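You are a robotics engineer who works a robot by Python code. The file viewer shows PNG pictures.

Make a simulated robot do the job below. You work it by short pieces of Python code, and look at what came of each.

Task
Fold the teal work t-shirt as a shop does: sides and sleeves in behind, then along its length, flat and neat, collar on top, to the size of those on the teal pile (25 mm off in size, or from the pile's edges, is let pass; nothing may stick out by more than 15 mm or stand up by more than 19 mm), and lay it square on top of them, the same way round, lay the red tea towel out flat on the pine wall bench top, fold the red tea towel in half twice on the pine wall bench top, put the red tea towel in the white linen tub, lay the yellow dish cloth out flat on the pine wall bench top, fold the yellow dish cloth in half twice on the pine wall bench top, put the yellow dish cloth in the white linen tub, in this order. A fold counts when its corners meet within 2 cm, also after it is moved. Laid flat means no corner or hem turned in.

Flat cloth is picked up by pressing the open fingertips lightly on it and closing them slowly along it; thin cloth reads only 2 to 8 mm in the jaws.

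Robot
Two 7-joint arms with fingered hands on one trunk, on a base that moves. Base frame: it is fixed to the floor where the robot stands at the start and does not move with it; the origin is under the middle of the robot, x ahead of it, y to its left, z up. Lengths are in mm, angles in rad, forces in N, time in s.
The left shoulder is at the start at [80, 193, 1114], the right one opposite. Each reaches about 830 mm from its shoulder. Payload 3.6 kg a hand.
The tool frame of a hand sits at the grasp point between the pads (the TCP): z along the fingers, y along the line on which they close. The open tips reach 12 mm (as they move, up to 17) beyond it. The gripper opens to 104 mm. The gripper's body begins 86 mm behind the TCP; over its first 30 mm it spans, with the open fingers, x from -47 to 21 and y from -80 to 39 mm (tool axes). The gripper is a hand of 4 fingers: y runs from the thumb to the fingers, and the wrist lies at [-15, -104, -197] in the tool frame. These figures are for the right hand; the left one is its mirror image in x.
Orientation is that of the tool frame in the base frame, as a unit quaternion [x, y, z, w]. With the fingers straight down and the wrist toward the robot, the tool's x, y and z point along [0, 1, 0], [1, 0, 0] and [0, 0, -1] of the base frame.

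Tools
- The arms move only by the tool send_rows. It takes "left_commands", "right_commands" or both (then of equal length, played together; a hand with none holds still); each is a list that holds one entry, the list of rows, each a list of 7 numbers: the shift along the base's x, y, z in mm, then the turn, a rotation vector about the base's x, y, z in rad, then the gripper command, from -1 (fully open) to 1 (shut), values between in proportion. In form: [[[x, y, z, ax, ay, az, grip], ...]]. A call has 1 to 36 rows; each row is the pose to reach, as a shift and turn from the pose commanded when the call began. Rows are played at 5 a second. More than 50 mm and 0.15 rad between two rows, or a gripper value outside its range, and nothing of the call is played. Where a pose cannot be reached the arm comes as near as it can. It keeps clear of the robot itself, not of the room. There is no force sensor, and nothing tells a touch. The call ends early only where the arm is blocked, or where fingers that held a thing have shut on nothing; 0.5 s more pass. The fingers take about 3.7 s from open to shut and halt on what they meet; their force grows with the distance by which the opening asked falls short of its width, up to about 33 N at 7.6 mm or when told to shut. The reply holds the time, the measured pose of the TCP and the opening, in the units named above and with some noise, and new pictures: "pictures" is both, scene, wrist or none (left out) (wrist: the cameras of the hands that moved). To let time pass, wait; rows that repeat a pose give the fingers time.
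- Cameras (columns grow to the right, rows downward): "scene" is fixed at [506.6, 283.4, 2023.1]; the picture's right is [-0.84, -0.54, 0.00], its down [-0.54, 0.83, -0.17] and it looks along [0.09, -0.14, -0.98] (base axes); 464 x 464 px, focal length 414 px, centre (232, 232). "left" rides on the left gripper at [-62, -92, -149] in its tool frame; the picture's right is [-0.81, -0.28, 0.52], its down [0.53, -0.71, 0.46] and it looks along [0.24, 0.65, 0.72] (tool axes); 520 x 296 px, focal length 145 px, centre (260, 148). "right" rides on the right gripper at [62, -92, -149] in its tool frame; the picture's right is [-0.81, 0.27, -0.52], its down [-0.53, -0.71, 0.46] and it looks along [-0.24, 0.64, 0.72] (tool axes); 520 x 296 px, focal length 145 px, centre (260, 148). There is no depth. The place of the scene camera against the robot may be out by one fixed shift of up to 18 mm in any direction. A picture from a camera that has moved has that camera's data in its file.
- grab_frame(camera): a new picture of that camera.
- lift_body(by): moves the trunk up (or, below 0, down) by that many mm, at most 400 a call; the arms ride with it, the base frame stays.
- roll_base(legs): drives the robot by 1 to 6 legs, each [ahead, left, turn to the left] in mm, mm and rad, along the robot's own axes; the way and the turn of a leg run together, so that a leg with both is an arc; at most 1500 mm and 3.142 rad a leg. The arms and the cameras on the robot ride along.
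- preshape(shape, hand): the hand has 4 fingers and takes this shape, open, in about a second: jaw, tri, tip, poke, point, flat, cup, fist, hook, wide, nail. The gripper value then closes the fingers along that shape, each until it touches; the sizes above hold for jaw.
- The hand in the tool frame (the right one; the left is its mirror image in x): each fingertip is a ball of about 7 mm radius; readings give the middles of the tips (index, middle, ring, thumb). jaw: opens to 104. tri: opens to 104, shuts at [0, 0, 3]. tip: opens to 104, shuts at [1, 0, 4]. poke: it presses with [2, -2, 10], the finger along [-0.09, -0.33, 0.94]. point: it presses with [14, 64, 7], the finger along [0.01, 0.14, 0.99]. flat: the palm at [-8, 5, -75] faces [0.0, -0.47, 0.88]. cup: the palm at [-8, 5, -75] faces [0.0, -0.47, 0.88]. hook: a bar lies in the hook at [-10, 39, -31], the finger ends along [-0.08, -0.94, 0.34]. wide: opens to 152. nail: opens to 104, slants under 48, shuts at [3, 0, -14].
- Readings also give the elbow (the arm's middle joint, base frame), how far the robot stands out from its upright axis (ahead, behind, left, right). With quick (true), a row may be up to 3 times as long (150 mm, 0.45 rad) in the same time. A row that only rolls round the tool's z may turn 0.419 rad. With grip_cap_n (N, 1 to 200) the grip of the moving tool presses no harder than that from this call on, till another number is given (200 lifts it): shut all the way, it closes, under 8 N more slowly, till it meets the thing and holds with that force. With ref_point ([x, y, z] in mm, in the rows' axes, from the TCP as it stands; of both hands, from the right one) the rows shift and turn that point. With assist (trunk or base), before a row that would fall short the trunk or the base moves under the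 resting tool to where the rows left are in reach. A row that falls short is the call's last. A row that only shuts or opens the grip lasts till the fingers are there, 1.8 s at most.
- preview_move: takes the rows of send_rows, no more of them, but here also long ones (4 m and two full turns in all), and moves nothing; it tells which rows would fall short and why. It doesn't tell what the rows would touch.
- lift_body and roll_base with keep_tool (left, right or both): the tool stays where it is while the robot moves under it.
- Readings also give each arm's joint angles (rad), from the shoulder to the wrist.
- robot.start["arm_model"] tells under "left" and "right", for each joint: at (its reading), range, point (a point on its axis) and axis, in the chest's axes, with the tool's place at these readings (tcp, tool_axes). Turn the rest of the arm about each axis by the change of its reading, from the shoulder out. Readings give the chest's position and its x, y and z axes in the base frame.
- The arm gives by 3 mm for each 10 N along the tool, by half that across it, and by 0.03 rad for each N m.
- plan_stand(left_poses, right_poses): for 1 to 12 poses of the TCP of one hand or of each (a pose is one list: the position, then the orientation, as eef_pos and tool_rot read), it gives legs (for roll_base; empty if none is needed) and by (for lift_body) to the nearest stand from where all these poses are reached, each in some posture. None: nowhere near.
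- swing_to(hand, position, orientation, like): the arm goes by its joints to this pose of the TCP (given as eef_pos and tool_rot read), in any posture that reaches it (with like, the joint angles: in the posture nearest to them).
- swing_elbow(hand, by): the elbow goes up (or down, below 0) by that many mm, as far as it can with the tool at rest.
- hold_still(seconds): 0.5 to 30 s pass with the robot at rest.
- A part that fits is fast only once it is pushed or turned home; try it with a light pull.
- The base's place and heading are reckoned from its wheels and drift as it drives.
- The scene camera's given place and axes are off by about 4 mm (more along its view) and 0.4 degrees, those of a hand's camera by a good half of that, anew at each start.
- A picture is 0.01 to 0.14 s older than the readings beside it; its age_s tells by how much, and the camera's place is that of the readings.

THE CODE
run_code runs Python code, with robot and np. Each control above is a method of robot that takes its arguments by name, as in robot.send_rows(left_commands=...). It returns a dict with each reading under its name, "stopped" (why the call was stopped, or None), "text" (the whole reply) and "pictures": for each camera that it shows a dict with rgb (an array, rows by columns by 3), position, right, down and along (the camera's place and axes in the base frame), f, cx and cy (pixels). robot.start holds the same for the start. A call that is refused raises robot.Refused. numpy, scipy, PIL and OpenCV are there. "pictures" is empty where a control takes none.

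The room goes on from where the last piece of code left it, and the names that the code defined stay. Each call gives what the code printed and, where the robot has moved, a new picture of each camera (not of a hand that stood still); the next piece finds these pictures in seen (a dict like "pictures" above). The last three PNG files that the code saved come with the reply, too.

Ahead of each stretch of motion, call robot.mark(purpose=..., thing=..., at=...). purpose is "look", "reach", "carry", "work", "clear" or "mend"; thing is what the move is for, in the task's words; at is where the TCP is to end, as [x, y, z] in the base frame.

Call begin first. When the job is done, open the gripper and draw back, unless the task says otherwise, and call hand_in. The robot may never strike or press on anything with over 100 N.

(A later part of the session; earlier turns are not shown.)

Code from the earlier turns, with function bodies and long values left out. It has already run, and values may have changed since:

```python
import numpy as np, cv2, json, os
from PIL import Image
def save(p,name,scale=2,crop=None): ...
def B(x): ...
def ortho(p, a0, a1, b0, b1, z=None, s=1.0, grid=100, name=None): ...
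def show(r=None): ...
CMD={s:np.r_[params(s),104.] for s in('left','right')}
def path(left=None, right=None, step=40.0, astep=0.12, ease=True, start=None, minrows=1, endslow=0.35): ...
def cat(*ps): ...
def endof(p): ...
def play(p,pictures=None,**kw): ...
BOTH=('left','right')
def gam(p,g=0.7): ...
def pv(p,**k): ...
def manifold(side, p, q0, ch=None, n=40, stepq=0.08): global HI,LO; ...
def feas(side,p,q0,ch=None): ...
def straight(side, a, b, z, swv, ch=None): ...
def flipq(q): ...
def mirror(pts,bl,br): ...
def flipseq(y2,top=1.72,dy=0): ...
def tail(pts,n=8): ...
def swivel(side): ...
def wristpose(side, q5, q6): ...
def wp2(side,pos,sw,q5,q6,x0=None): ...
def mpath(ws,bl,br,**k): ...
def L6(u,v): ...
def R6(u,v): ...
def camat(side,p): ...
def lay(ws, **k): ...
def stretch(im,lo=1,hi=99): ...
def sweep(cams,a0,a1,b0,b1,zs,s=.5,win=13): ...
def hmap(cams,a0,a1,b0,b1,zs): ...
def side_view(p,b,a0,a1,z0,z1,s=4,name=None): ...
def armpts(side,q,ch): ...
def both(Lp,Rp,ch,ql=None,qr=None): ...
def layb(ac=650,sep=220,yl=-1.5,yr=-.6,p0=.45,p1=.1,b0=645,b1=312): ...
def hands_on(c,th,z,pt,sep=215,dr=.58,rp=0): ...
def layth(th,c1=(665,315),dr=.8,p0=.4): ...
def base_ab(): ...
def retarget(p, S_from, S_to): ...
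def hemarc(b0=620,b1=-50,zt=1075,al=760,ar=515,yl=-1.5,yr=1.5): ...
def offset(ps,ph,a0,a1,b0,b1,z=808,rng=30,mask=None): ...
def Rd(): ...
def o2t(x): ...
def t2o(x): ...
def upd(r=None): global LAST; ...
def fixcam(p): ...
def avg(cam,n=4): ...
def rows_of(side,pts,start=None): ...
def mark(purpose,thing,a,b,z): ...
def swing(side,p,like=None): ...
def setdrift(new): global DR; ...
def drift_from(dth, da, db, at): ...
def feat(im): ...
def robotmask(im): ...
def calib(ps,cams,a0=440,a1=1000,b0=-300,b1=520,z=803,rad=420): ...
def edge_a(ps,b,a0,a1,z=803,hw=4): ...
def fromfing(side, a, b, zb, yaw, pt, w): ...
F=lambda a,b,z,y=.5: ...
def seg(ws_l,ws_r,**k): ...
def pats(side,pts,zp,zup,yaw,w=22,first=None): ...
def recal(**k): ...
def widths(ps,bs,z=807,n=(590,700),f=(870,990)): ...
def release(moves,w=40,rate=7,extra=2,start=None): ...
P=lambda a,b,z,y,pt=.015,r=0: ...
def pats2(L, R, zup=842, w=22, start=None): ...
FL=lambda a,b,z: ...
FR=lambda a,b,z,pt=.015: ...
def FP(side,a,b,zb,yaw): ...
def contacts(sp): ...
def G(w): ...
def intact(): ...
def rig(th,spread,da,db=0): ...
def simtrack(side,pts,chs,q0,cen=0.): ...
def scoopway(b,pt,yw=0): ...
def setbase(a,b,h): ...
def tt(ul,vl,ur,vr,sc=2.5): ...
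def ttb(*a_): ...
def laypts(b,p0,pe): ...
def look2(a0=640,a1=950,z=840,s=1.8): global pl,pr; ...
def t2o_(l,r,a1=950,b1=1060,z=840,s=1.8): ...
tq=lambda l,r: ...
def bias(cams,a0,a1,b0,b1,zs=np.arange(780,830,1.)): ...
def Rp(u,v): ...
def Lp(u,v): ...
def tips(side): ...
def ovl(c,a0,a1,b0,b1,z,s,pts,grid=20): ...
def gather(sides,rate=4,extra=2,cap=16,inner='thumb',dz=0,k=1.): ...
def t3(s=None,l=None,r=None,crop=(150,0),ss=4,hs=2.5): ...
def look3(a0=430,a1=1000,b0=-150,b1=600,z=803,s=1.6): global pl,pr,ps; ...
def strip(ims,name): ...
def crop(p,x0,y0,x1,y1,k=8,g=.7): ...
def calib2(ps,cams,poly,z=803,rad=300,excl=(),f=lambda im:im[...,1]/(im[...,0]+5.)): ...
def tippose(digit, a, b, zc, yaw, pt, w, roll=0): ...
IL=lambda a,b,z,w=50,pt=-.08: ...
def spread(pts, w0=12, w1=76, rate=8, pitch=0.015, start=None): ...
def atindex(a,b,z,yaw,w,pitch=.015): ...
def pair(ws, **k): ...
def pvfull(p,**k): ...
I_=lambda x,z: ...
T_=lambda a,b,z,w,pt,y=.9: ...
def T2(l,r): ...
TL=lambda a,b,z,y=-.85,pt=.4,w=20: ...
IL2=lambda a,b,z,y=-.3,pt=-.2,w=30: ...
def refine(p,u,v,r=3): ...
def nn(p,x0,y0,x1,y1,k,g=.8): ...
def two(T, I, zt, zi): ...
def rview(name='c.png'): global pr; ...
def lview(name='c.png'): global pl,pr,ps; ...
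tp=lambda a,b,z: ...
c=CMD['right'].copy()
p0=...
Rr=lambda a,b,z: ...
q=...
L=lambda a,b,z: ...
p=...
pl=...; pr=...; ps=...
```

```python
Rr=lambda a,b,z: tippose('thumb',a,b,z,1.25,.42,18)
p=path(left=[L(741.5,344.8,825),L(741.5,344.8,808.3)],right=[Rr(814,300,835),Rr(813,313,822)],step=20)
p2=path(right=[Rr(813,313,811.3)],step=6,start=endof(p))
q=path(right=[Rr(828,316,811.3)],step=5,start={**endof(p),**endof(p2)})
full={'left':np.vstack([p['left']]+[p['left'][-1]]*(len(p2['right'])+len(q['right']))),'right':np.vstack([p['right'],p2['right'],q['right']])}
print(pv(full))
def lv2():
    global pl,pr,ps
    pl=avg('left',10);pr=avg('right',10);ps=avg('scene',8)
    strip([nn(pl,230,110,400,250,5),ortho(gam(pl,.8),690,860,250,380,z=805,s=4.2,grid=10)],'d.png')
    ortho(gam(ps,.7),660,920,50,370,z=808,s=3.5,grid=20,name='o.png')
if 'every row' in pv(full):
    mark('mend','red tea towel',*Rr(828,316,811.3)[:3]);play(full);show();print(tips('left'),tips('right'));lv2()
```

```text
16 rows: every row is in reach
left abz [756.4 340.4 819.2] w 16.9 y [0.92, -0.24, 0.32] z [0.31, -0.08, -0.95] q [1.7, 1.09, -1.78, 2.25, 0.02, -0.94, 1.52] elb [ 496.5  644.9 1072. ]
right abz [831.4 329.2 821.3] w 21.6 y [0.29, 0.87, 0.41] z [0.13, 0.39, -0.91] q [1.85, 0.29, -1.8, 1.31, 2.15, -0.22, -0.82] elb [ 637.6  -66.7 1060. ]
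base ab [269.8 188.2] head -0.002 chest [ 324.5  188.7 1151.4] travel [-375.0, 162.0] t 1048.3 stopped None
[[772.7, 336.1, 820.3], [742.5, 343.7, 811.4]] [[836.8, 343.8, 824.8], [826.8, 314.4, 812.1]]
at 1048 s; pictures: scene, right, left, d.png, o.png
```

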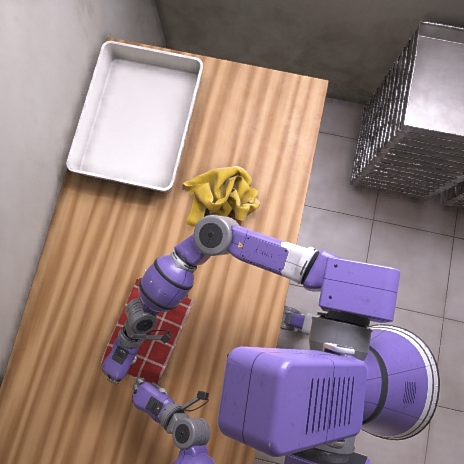

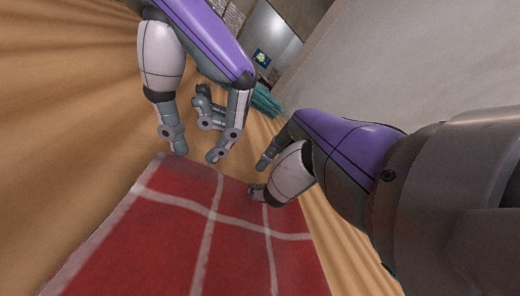

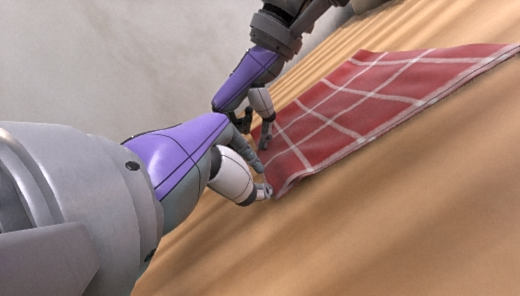

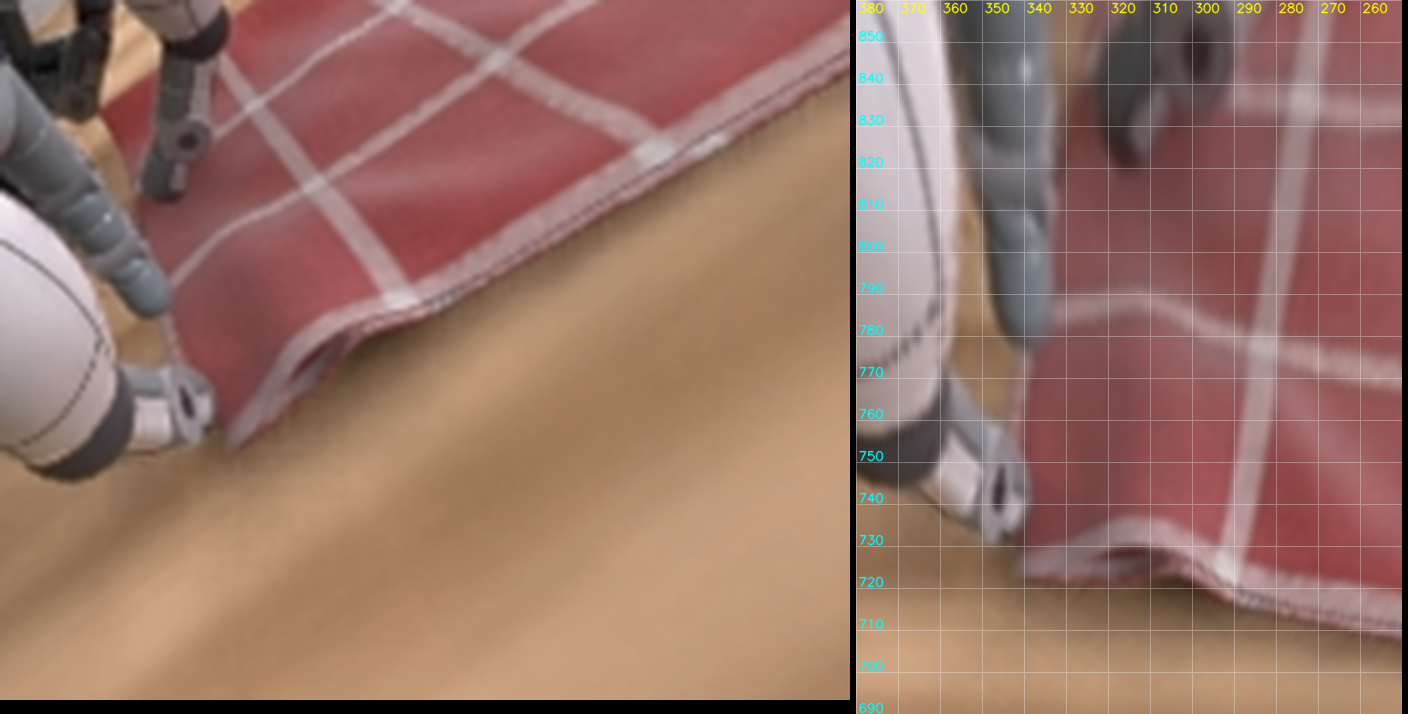

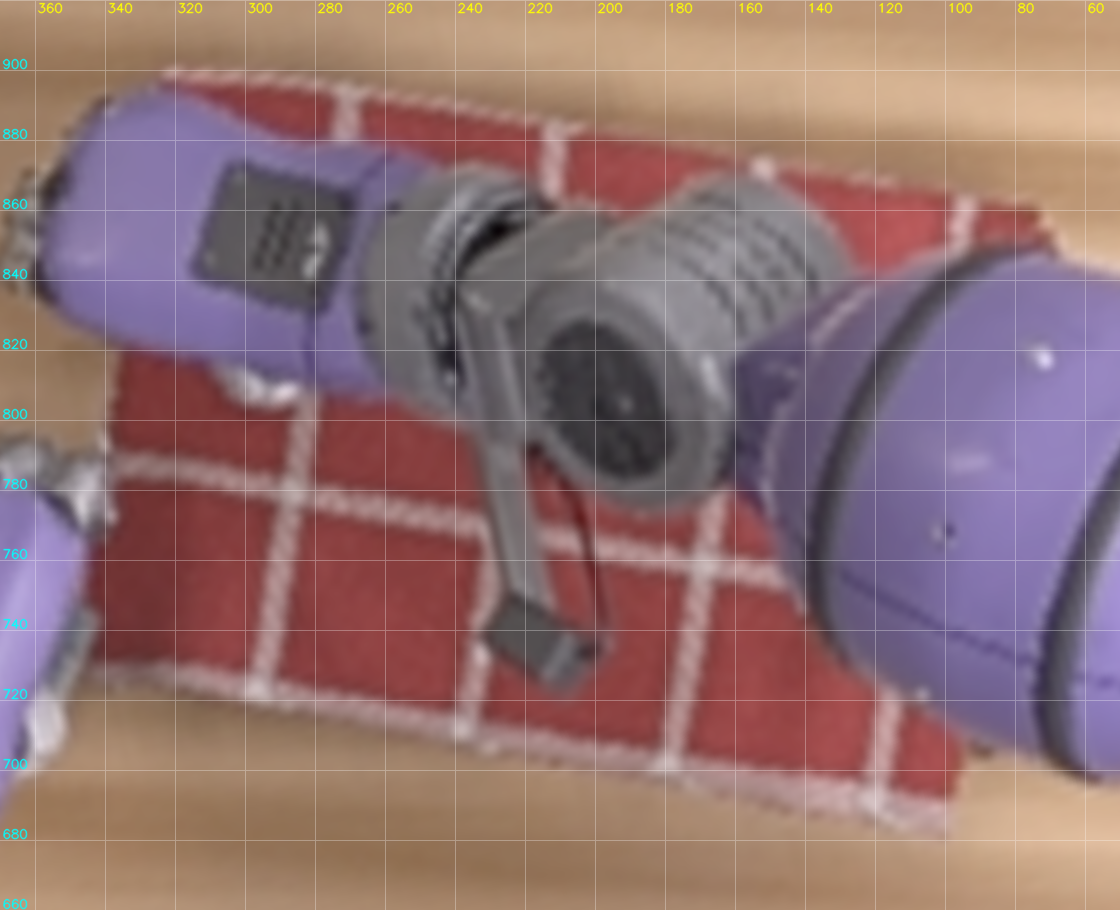

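```python
q=path(right=[Rr(839,317,811.3)],step=5)
mark('mend','red tea towel',*Rr(839,317,811.3)[:3]);play(q)
u=path(left=[L(741.5,345,812),L(741,347,835),(765,345,890,-.15,.15,0,44)],right=[Rr(839,317,830),(835,270,880,1.1,.25,0,30),(770,95,905,.05,.12,0,44)],step=35,astep=.14)
print(pv(u))
if 'every row' in pv(u):
    mark('clear','red tea towel',770,95,905);play(u);show()
    look3(650,940,40,390,z=806,s=3)
```

```text
12 rows: right hand would fall short: row 6, 7, 8, 9, 10, 11, 12 (row 6: joint 3, 5 at its end (1 is at the shoulder); short by 26.0 mm and 0.122 rad; another posture of the arm reaches the last pose; with assist the robot looks for a plac
at 1049 s; pictures: scene, right
```

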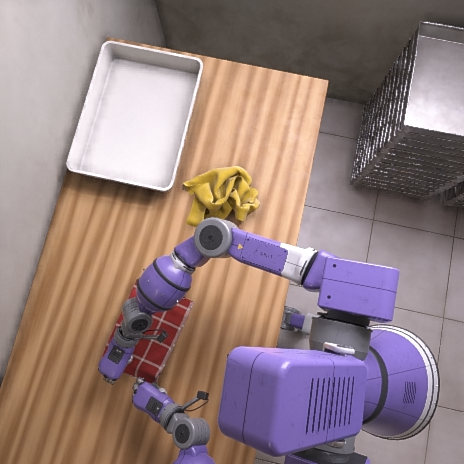

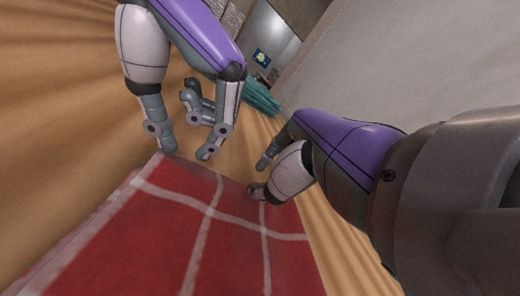

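```python
u=path(left=[L(741.5,345,812),L(741,347,835),(750,355,875,-.2,.2,0,30),(770,365,895,-.15,.15,0,44)],right=[Rr(839,317,830),(830,285,880,1.3,.1,0,24),(800,170,905,1.0,0,0,34),(770,75,905,.1,.1,0,44)],step=35,astep=.14)
print(pv(u))
if 'every row' in pv(u):
    mark('clear','red tea towel',770,75,905);play(u);show()
    look3(650,940,40,390,z=806,s=3)
```

```text
15 rows: every row is in reach
left abz [769.8 364.4 895.1] w 41.9 y [0.98, -0.15, 0.15] z [0.15, -0.02, -0.99] q [2.02, 1.12, -1.73, 2.27, 0.63, -1.07, 1.28] elb [ 503.9  649.2 1124. ]
right abz [769.7  75.4 905.3] w 43.2 y [0.99, 0.1, 0.1] z [0.1, 0.01, -0.99] q [2.43, 0.79, -2.14, 2.24, 0.73, -1.09, 1.66] elb [ 570.6 -208.4 1203. ]
base ab [269.8 188.2] head -0.002 chest [ 324.9  188.9 1151. ] travel [-375.0, 162.0] t 1052.8 stopped None
at 1053 s; pictures: scene, right, left, l.png, r.png, o.png
```

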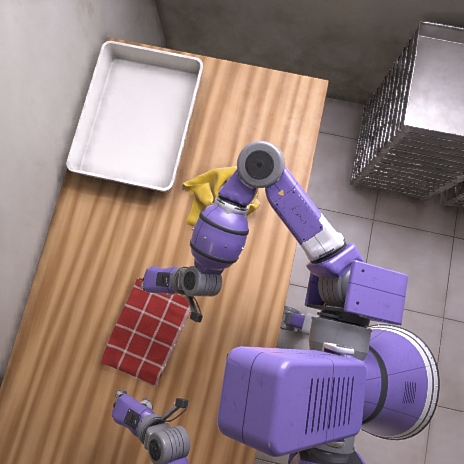

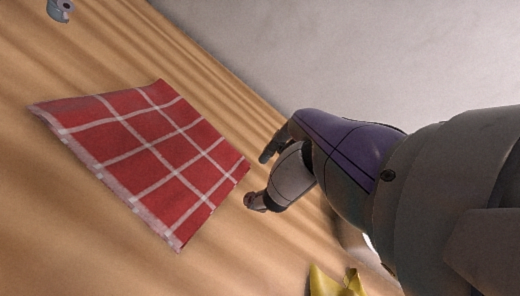

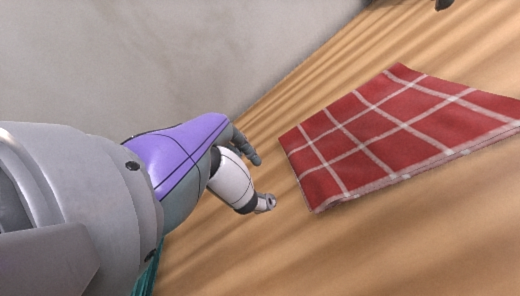

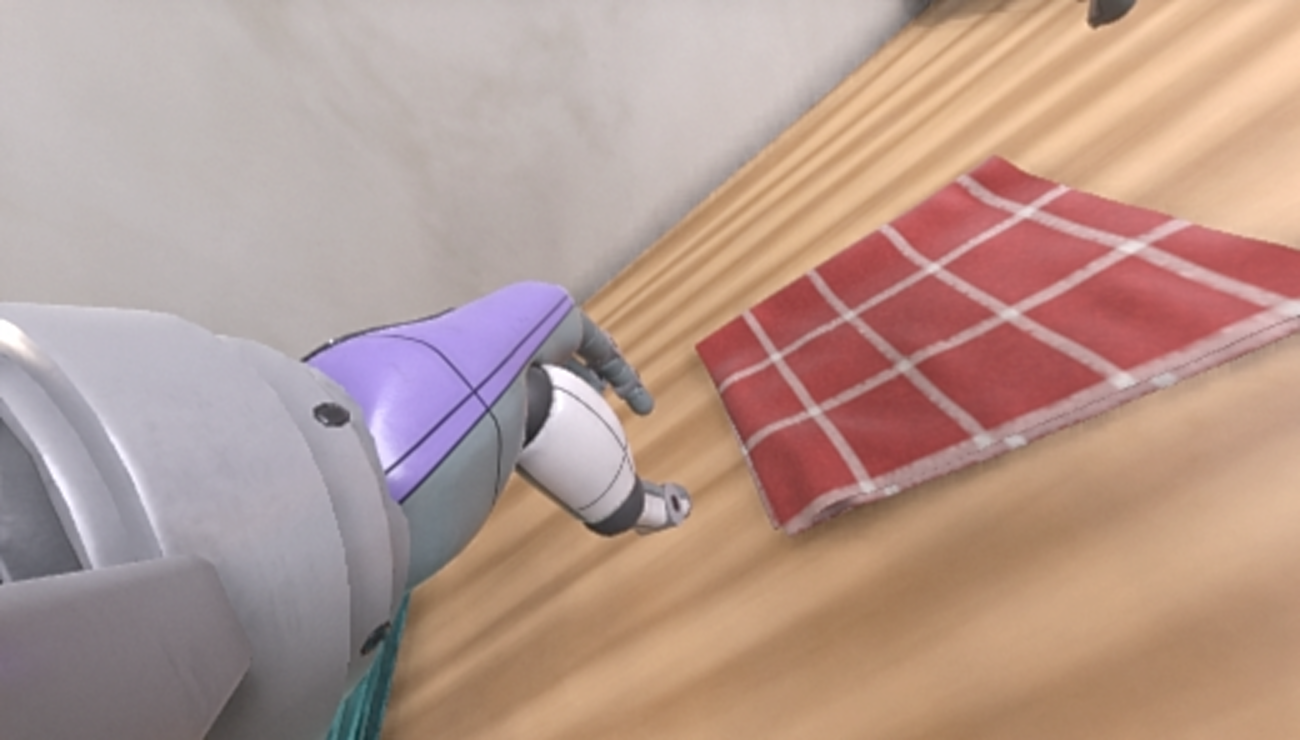

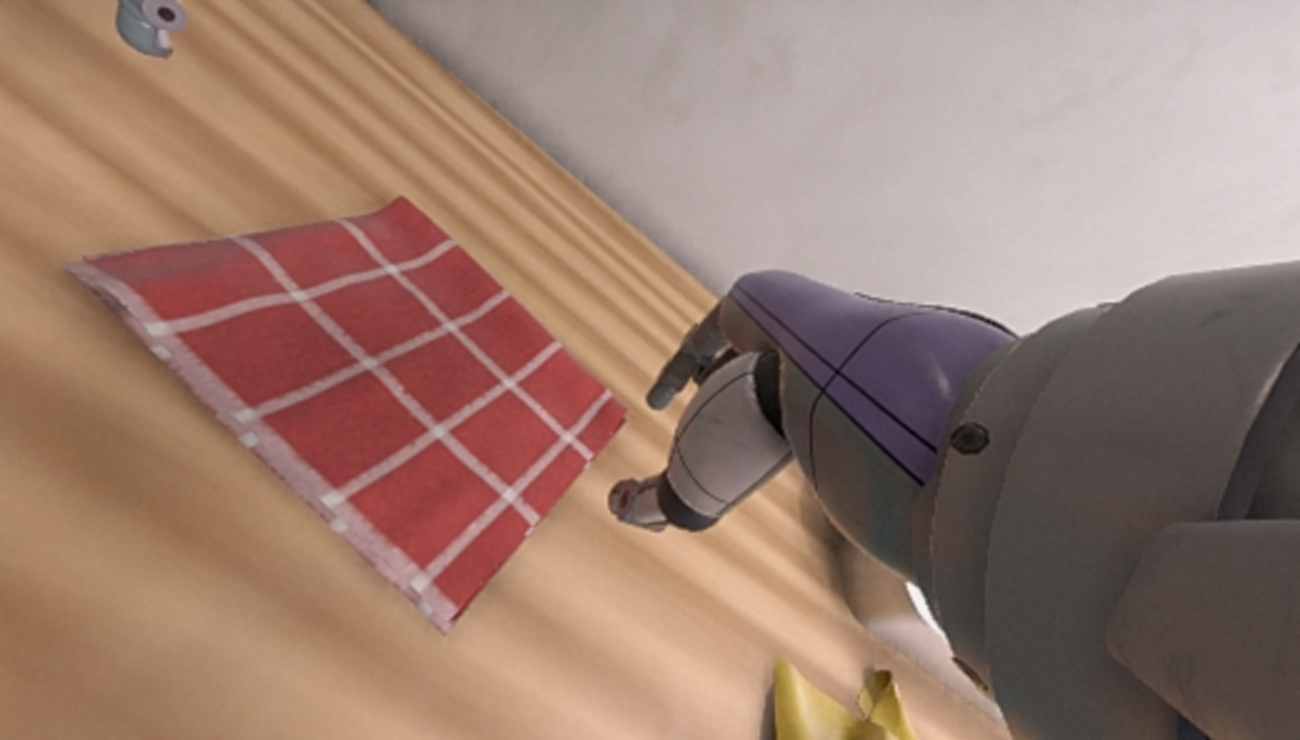

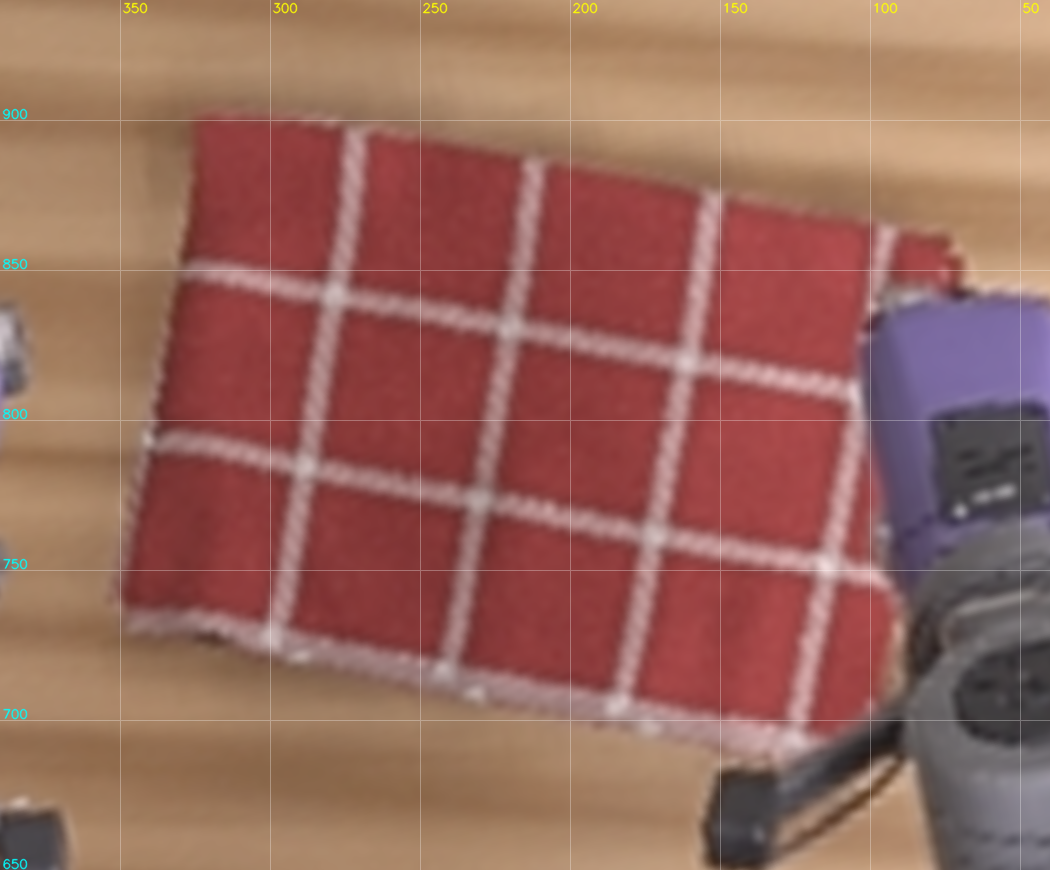

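```python
pl=avg('left',16);pr=avg('right',16)
strip([ortho(gam(pl,.8),705,800,280,370,z=805,s=7,grid=10),ortho(gam(pr,.8),665,760,70,170,z=804,s=7,grid=10)],'c.png')
strip([nn(pl,295,175,365,225,10),nn(pr,150,195,225,260,10)],'d.png')
ortho(gam(pr,.8),665,900,50,200,z=804,s=4.5,grid=10,name='e.png');print(B(pl['position']),B(pr['position']))
```

```text
[ 647.4  320.1 1028. ] [ 656.7  124.5 1044.1]
at 1053 s; pictures: c.png, d.png, e.png
```

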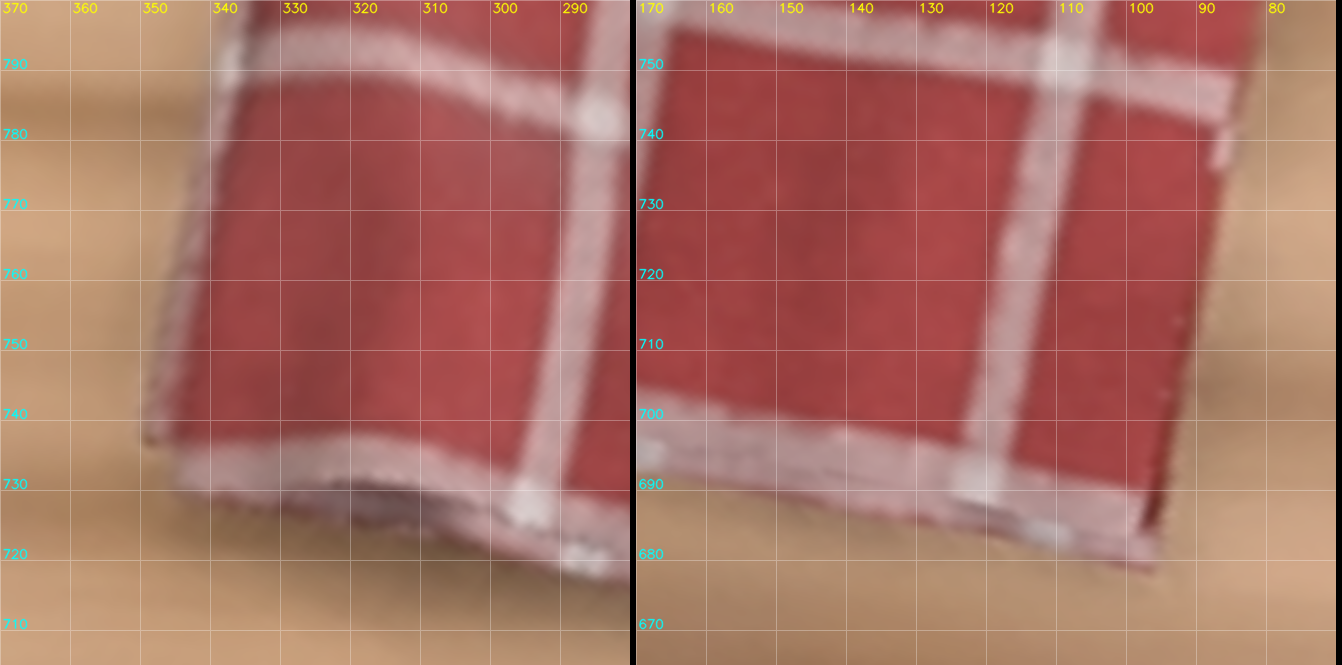

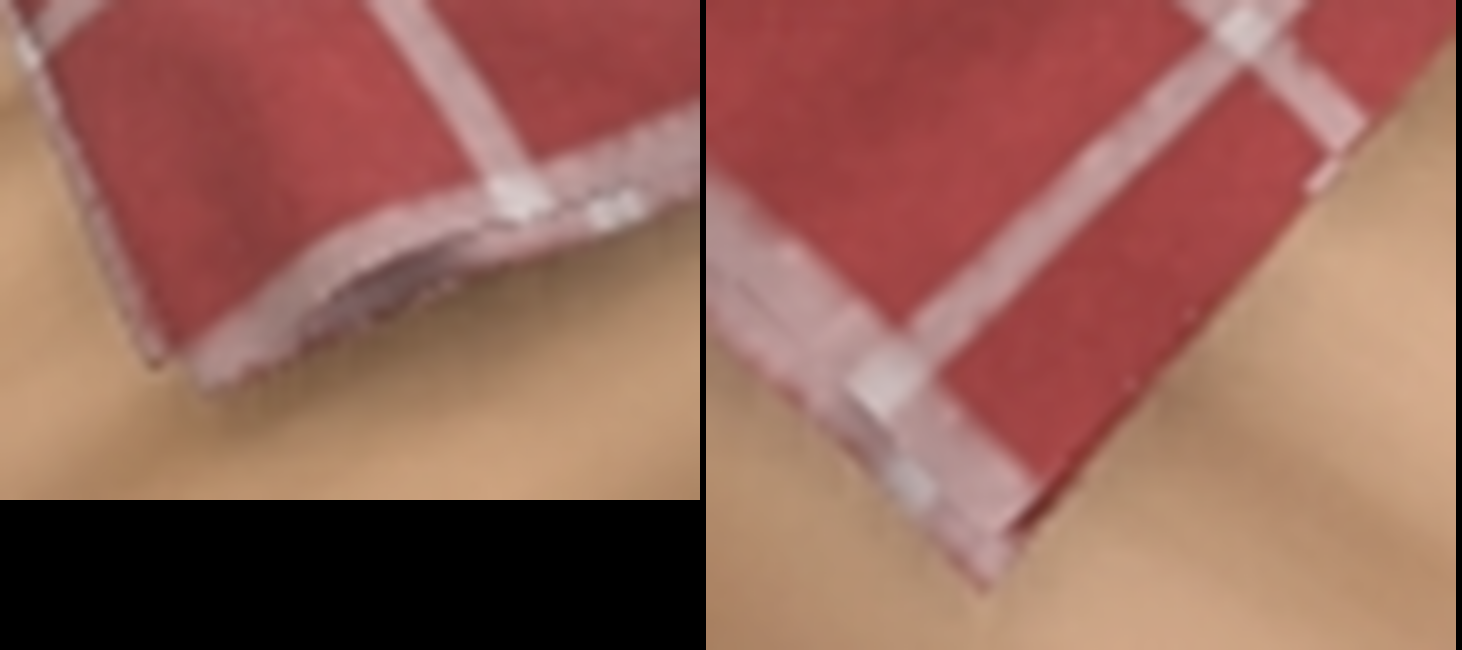

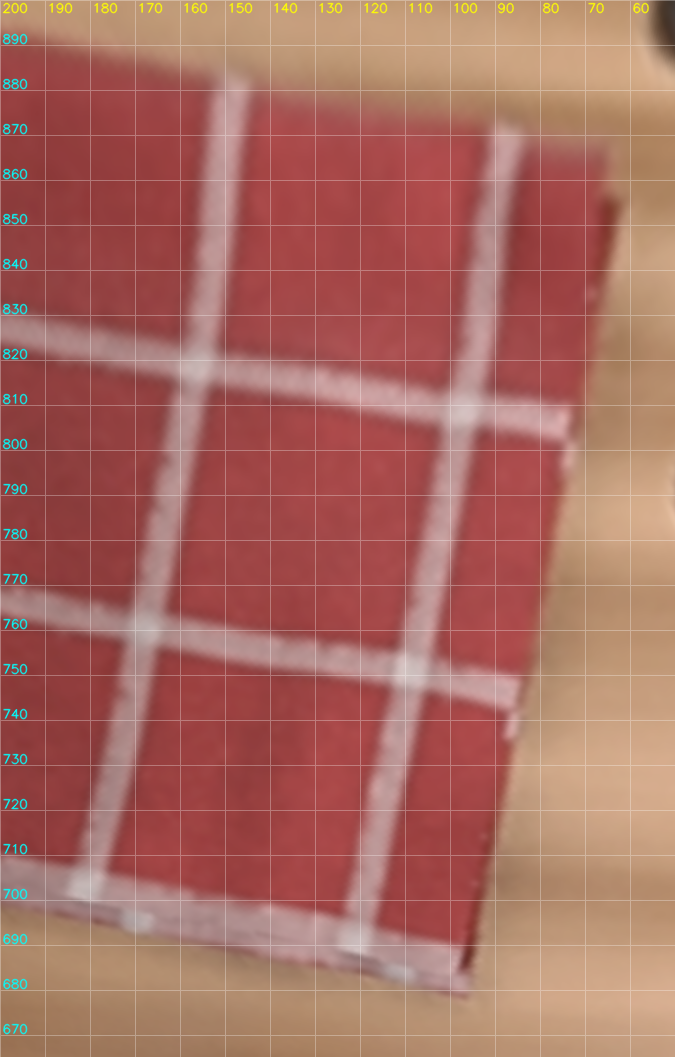

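```python
for k,l,r in (('R end',(996,156),(627,411)),('l1',(960,176),(609,392)),('l2',(882,226),(557,343)),('l3',(809,271),(507,292)),('l4',(745,310),(455,241)),('L end',(696,346),(401,196))):
    print(k,T2((l[0]/2.5,l[1]/2.5),(r[0]/2.5,r[1]/2.5)))
for k,l,r in (('m3l1',(1028,212),(567,437)),('m3l2',(934,267),(508,385)),('m3l3',(850,315),(449,327)),('m3l4',(775,357),(391,269))):
    print(k,T2(refine(pl,l[0]/2.5,l[1]/2.5),refine(pr,r[0]/2.5,r[1]/2.5)))
ps=avg('scene',8)
strip([ortho(ps,780,1200,-680,-150,z=890,s=1.5,grid=50),ortho(gam(ps,2.5),780,1200,-680,-150,z=805,s=1.5,grid=50)],'o.png')
```

```text
R end ([852.9, 68.6, 816.8], [0.5, 0.5])
l1 ([859.6, 89.7, 815.9], [0.1, 0.1])
l2 ([868.5, 148.4, 817.0], [0.0, 0.0])
l3 ([882.1, 206.6, 816.1], [0.3, 0.3])
l4 ([892.5, 264.7, 817.4], [0.0, 0.0])
L end ([895.0, 316.8, 818.8], [0.3, 0.3])
m3l1 ([809.2, 96.9, 802.9], [0.2, 0.2])
m3l2 ([819.4, 156.3, 802.2], [0.3, 0.3])
m3l3 ([830.4, 215.8, 803.1], [0.2, 0.2])
m3l4 ([841.2, 274.4, 804.2], [0.3, 0.3])
at 1053 s; pictures: o.png
```

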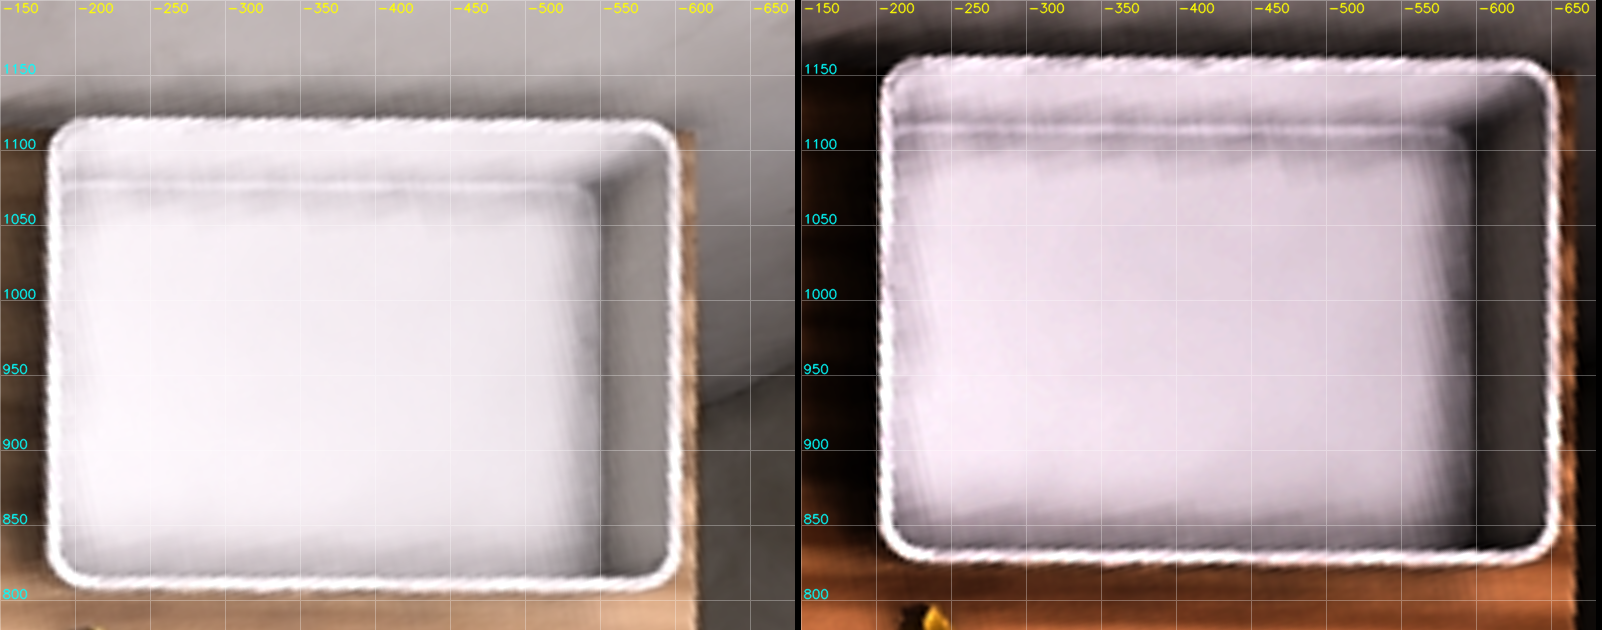

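```python
hd=-.175;n=np.array([np.cos(hd),np.sin(hd)])
S={'left':np.array([894.5,293.]),'right':np.array([859.6,90.])};zt={'left':811.4,'right':810.8};zi={'left':809.0,'right':808.3}
gp={s:two(S[s]-30*n,S[s]+18*n,zt[s],zi[s]) for s in BOTH}
up=lambda g,dz:(g[0],g[1],g[2]+dz,*g[3:])
p=path(left=[up(gp['left'],45),up(gp['left'],14)],right=[up(gp['right'],45),up(gp['right'],14)],step=30)
print(gp,pv(p))
if 'every row' in pv(p):
    mark('reach','red tea towel',*gp['right'][:3]);play(p);show()
    pl=avg('left',8);pr=avg('right',8)
    strip([nn(pl,225,130,345,230,6),nn(pr,175,130,295,230,6)],'d.png');print(tips('left'),tips('right'))
```

```text
{'left': (np.float64(889.4059920950162), np.float64(293.9006644933222), np.float64(813.426200002253), np.float64(-0.1750000000000006), np.float64(-0.03124999999999949), np.float64(0.0), np.float64(34.00000000000006)), 'right': (np.float64(854.5151220186164), np.float64(90.899050244156), np.float64(812.7744674822629), np.float64(-0.1749999999999997), np.float64(-0.0333333333333333), np.float64(0.0), np.float64(34.00000000000005))} 8 rows: every row is in reach
left abz [889.3 293.6 827.1] w 35.9 y [0.98, -0.17, -0.03] z [-0.03, 0.01, -1.0] q [1.98, 0.61, -1.76, 1.55, 0.93, -0.92, 1.04] elb [ 611.9  536.3 1103. ]
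right abz [853.9  90.7 826.6] w 34.6 y [0.98, -0.17, -0.03] z [-0.03, 0.0, -1.0] q [2.23, 0.49, -2.12, 1.7, 0.92, -1.04, 1.7] elb [ 628.7 -128.5 1164. ]
base ab [269.8 188.2] head -0.002 chest [ 324.6  188.8 1151.2] travel [-375.0, 162.0] t 1055.0 stopped None
[[913.0, 289.4, 822.5], [864.7, 298.3, 824.4]] [[877.9, 87.5, 822.3], [829.1, 95.8, 824.7]]
at 1055 s; pictures: scene, right, left, d.png
```

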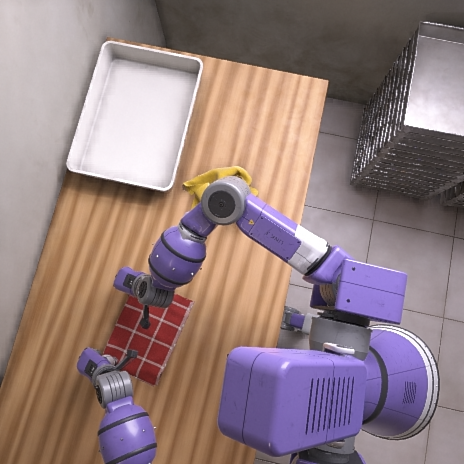

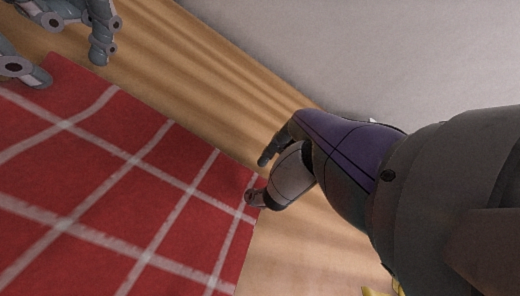

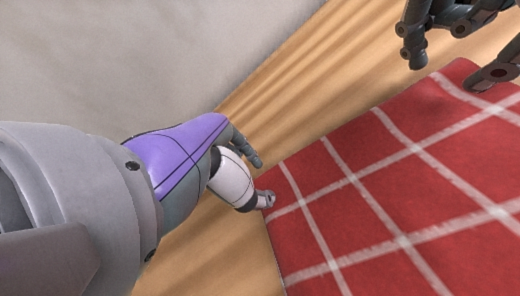

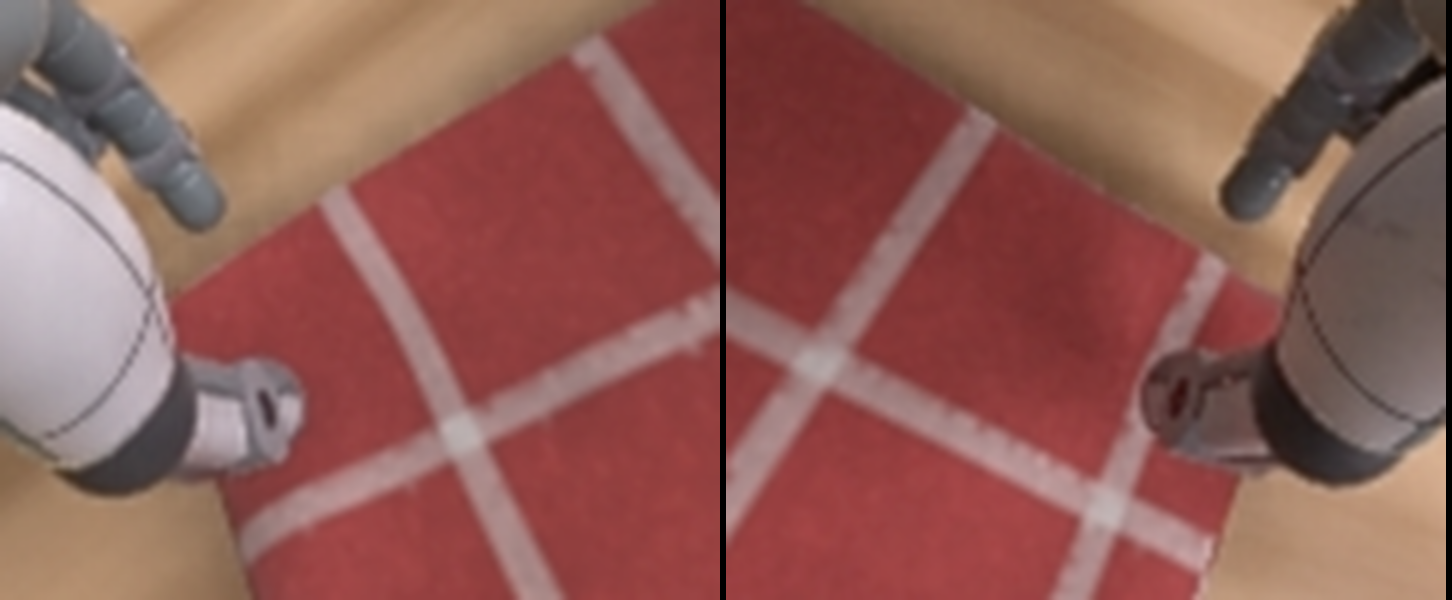

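```python
p=path(left=[up(gp['left'],.4)],right=[up(gp['right'],.4)],step=7)
mark('reach','red tea towel',*gp['right'][:3]);play(p);print(tips('left'),tips('right'))
gather(BOTH,rate=4,extra=2,cap=14,k=.85);show();print(tips('left'),tips('right'))
pl=avg('left',8);pr=avg('right',8)
Image.fromarray(np.vstack([np.hstack([nn(pl,225,130,345,230,6),nn(pr,175,130,295,230,6)]),np.hstack([nn(pr,0,10,120,110,6),nn(pl,400,10,520,110,6)])])).save('d.png')
```

```text
[[913.3, 289.6, 809.8], [864.9, 298.4, 811.7]] [[877.8, 87.7, 809.8], [829.1, 96.0, 812.2]]
left abz [876.5 296.2 814.1] w 8.3 y [0.98, -0.17, -0.03] z [-0.03, 0.01, -1.0] q [1.94, 0.64, -1.76, 1.6, 0.88, -0.93, 1.08] elb [ 606.6  543.9 1095. ]
right abz [840.6  93.  814.1] w 8.8 y [0.98, -0.17, -0.03] z [-0.03, 0.0, -1.0] q [2.2, 0.5, -2.12, 1.74, 0.87, -1.06, 1.75] elb [ 628.2 -130.4 1155. ]
base ab [269.8 188.2] head -0.002 chest [ 324.6  188.7 1151.2] travel [-375.0, 162.0] t 1058.9 stopped None
[[883.4, 293.0, 811.3], [869.6, 296.5, 813.0]] [[846.6, 97.4, 812.2], [831.3, 96.0, 812.7]]
at 1059 s; pictures: scene, right, left, d.png
```

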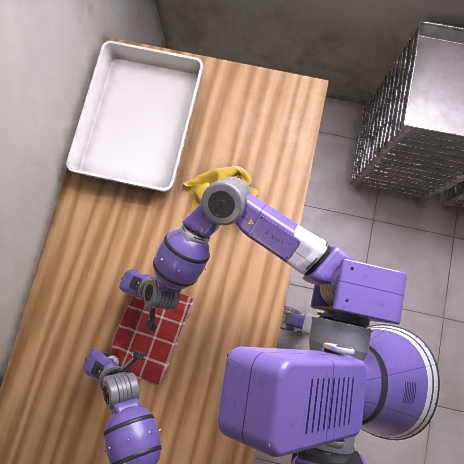

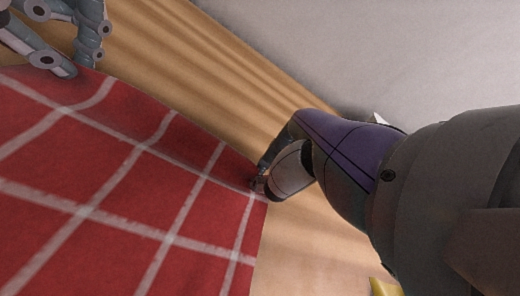

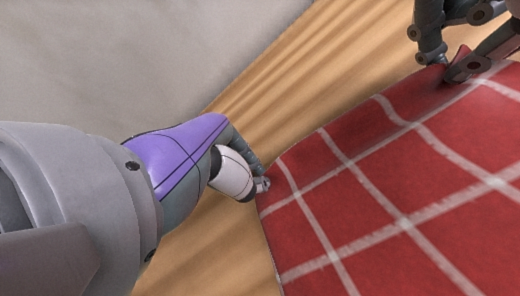

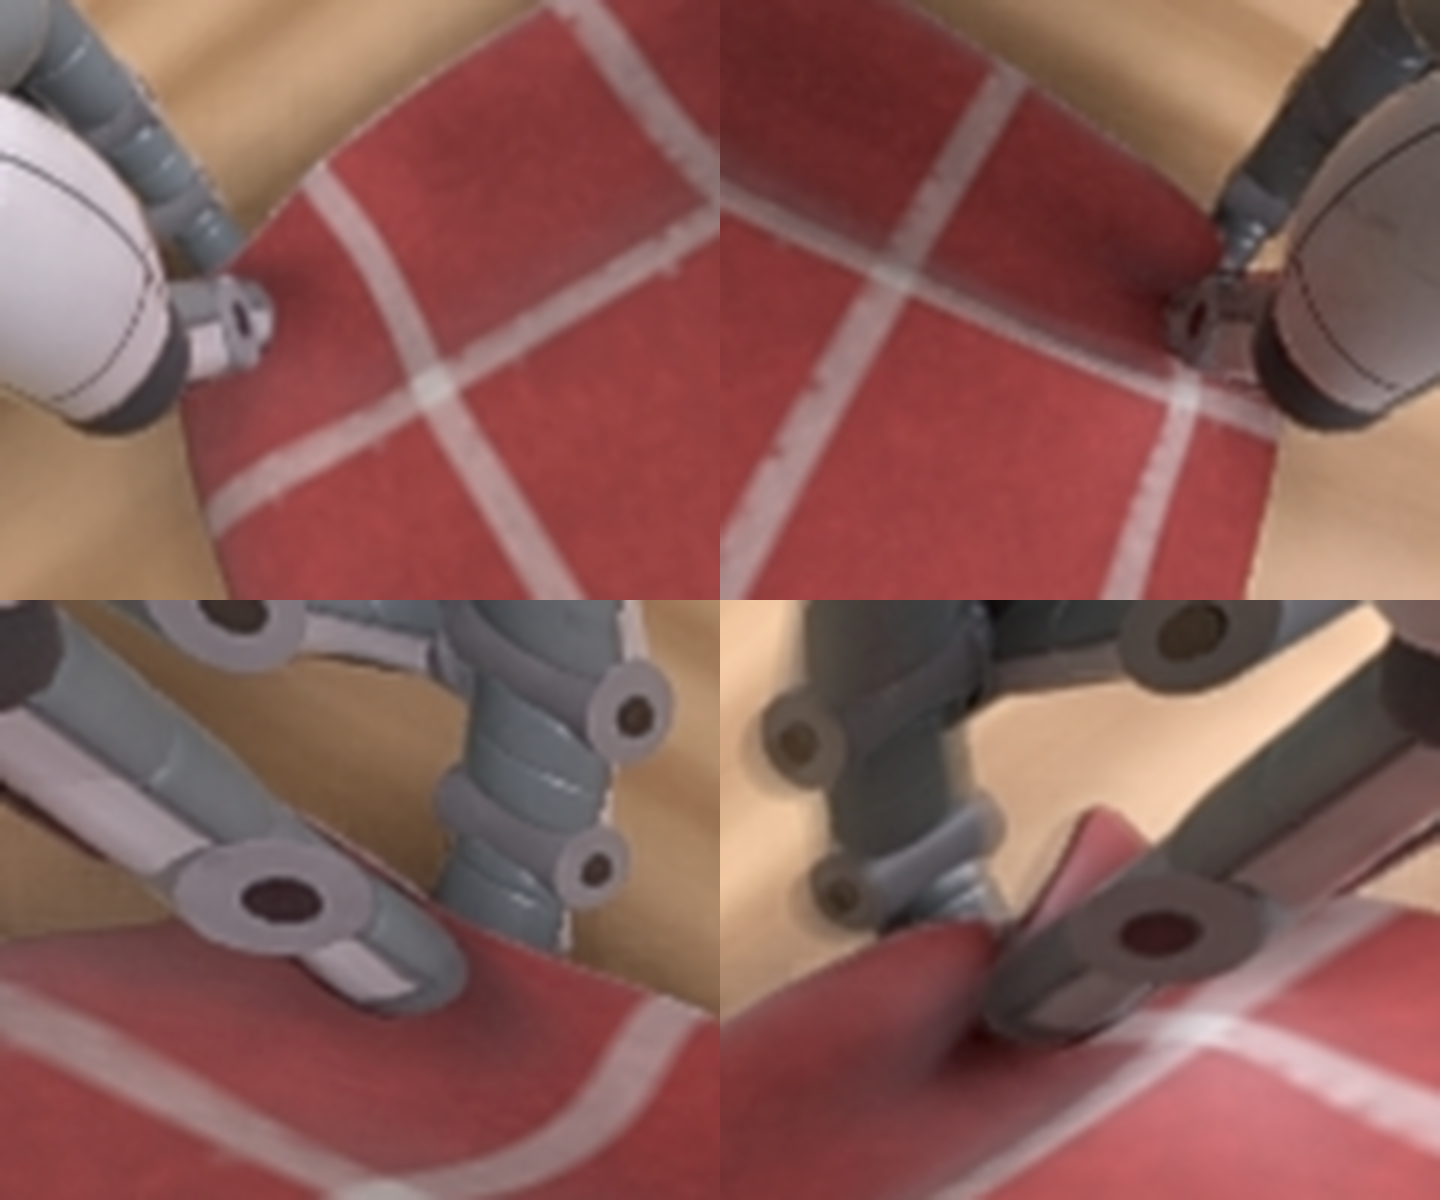

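```python
ps=avg('scene',10)
ortho(gam(ps,.7),660,930,50,370,z=806,s=3.5,grid=20,name='o.png')
save(gam(pl,.8),'l.png',2.5);save(gam(pr,.8),'r.png',2.5)
for k,l,r in (('l2 crest',(378,96),(223,143)),('l3 crest',(321,129),(175,112)),('l4 crest',(278,159),(111,77))): print(k,T2(l,r))
for k,l,r in (('m3l2',(416,121),(200,175)),('m3l3',(347,162),(147,145)),('m3l4',(297,194),(64,112)),('m3l1',(480,81),(253,196))): print(k,T2(refine(pl,*l),refine(pr,*r)))
```

```text
l2 crest ([855.1, 150.0, 824.5], [1.5, 1.5])
l3 crest ([868.8, 207.5, 821.7], [1.1, 1.1])
l4 crest ([872.4, 265.3, 824.8], [0.8, 0.8])
m3l2 ([814.9, 155.6, 817.5], [0.4, 0.4])
m3l3 ([825.8, 213.9, 808.9], [1.2, 1.2])
m3l4 ([830.3, 272.6, 814.0], [0.5, 0.5])
m3l1 ([814.6, 92.4, 805.7], [0.9, 0.9])
at 1059 s; pictures: o.png, l.png, r.png
```

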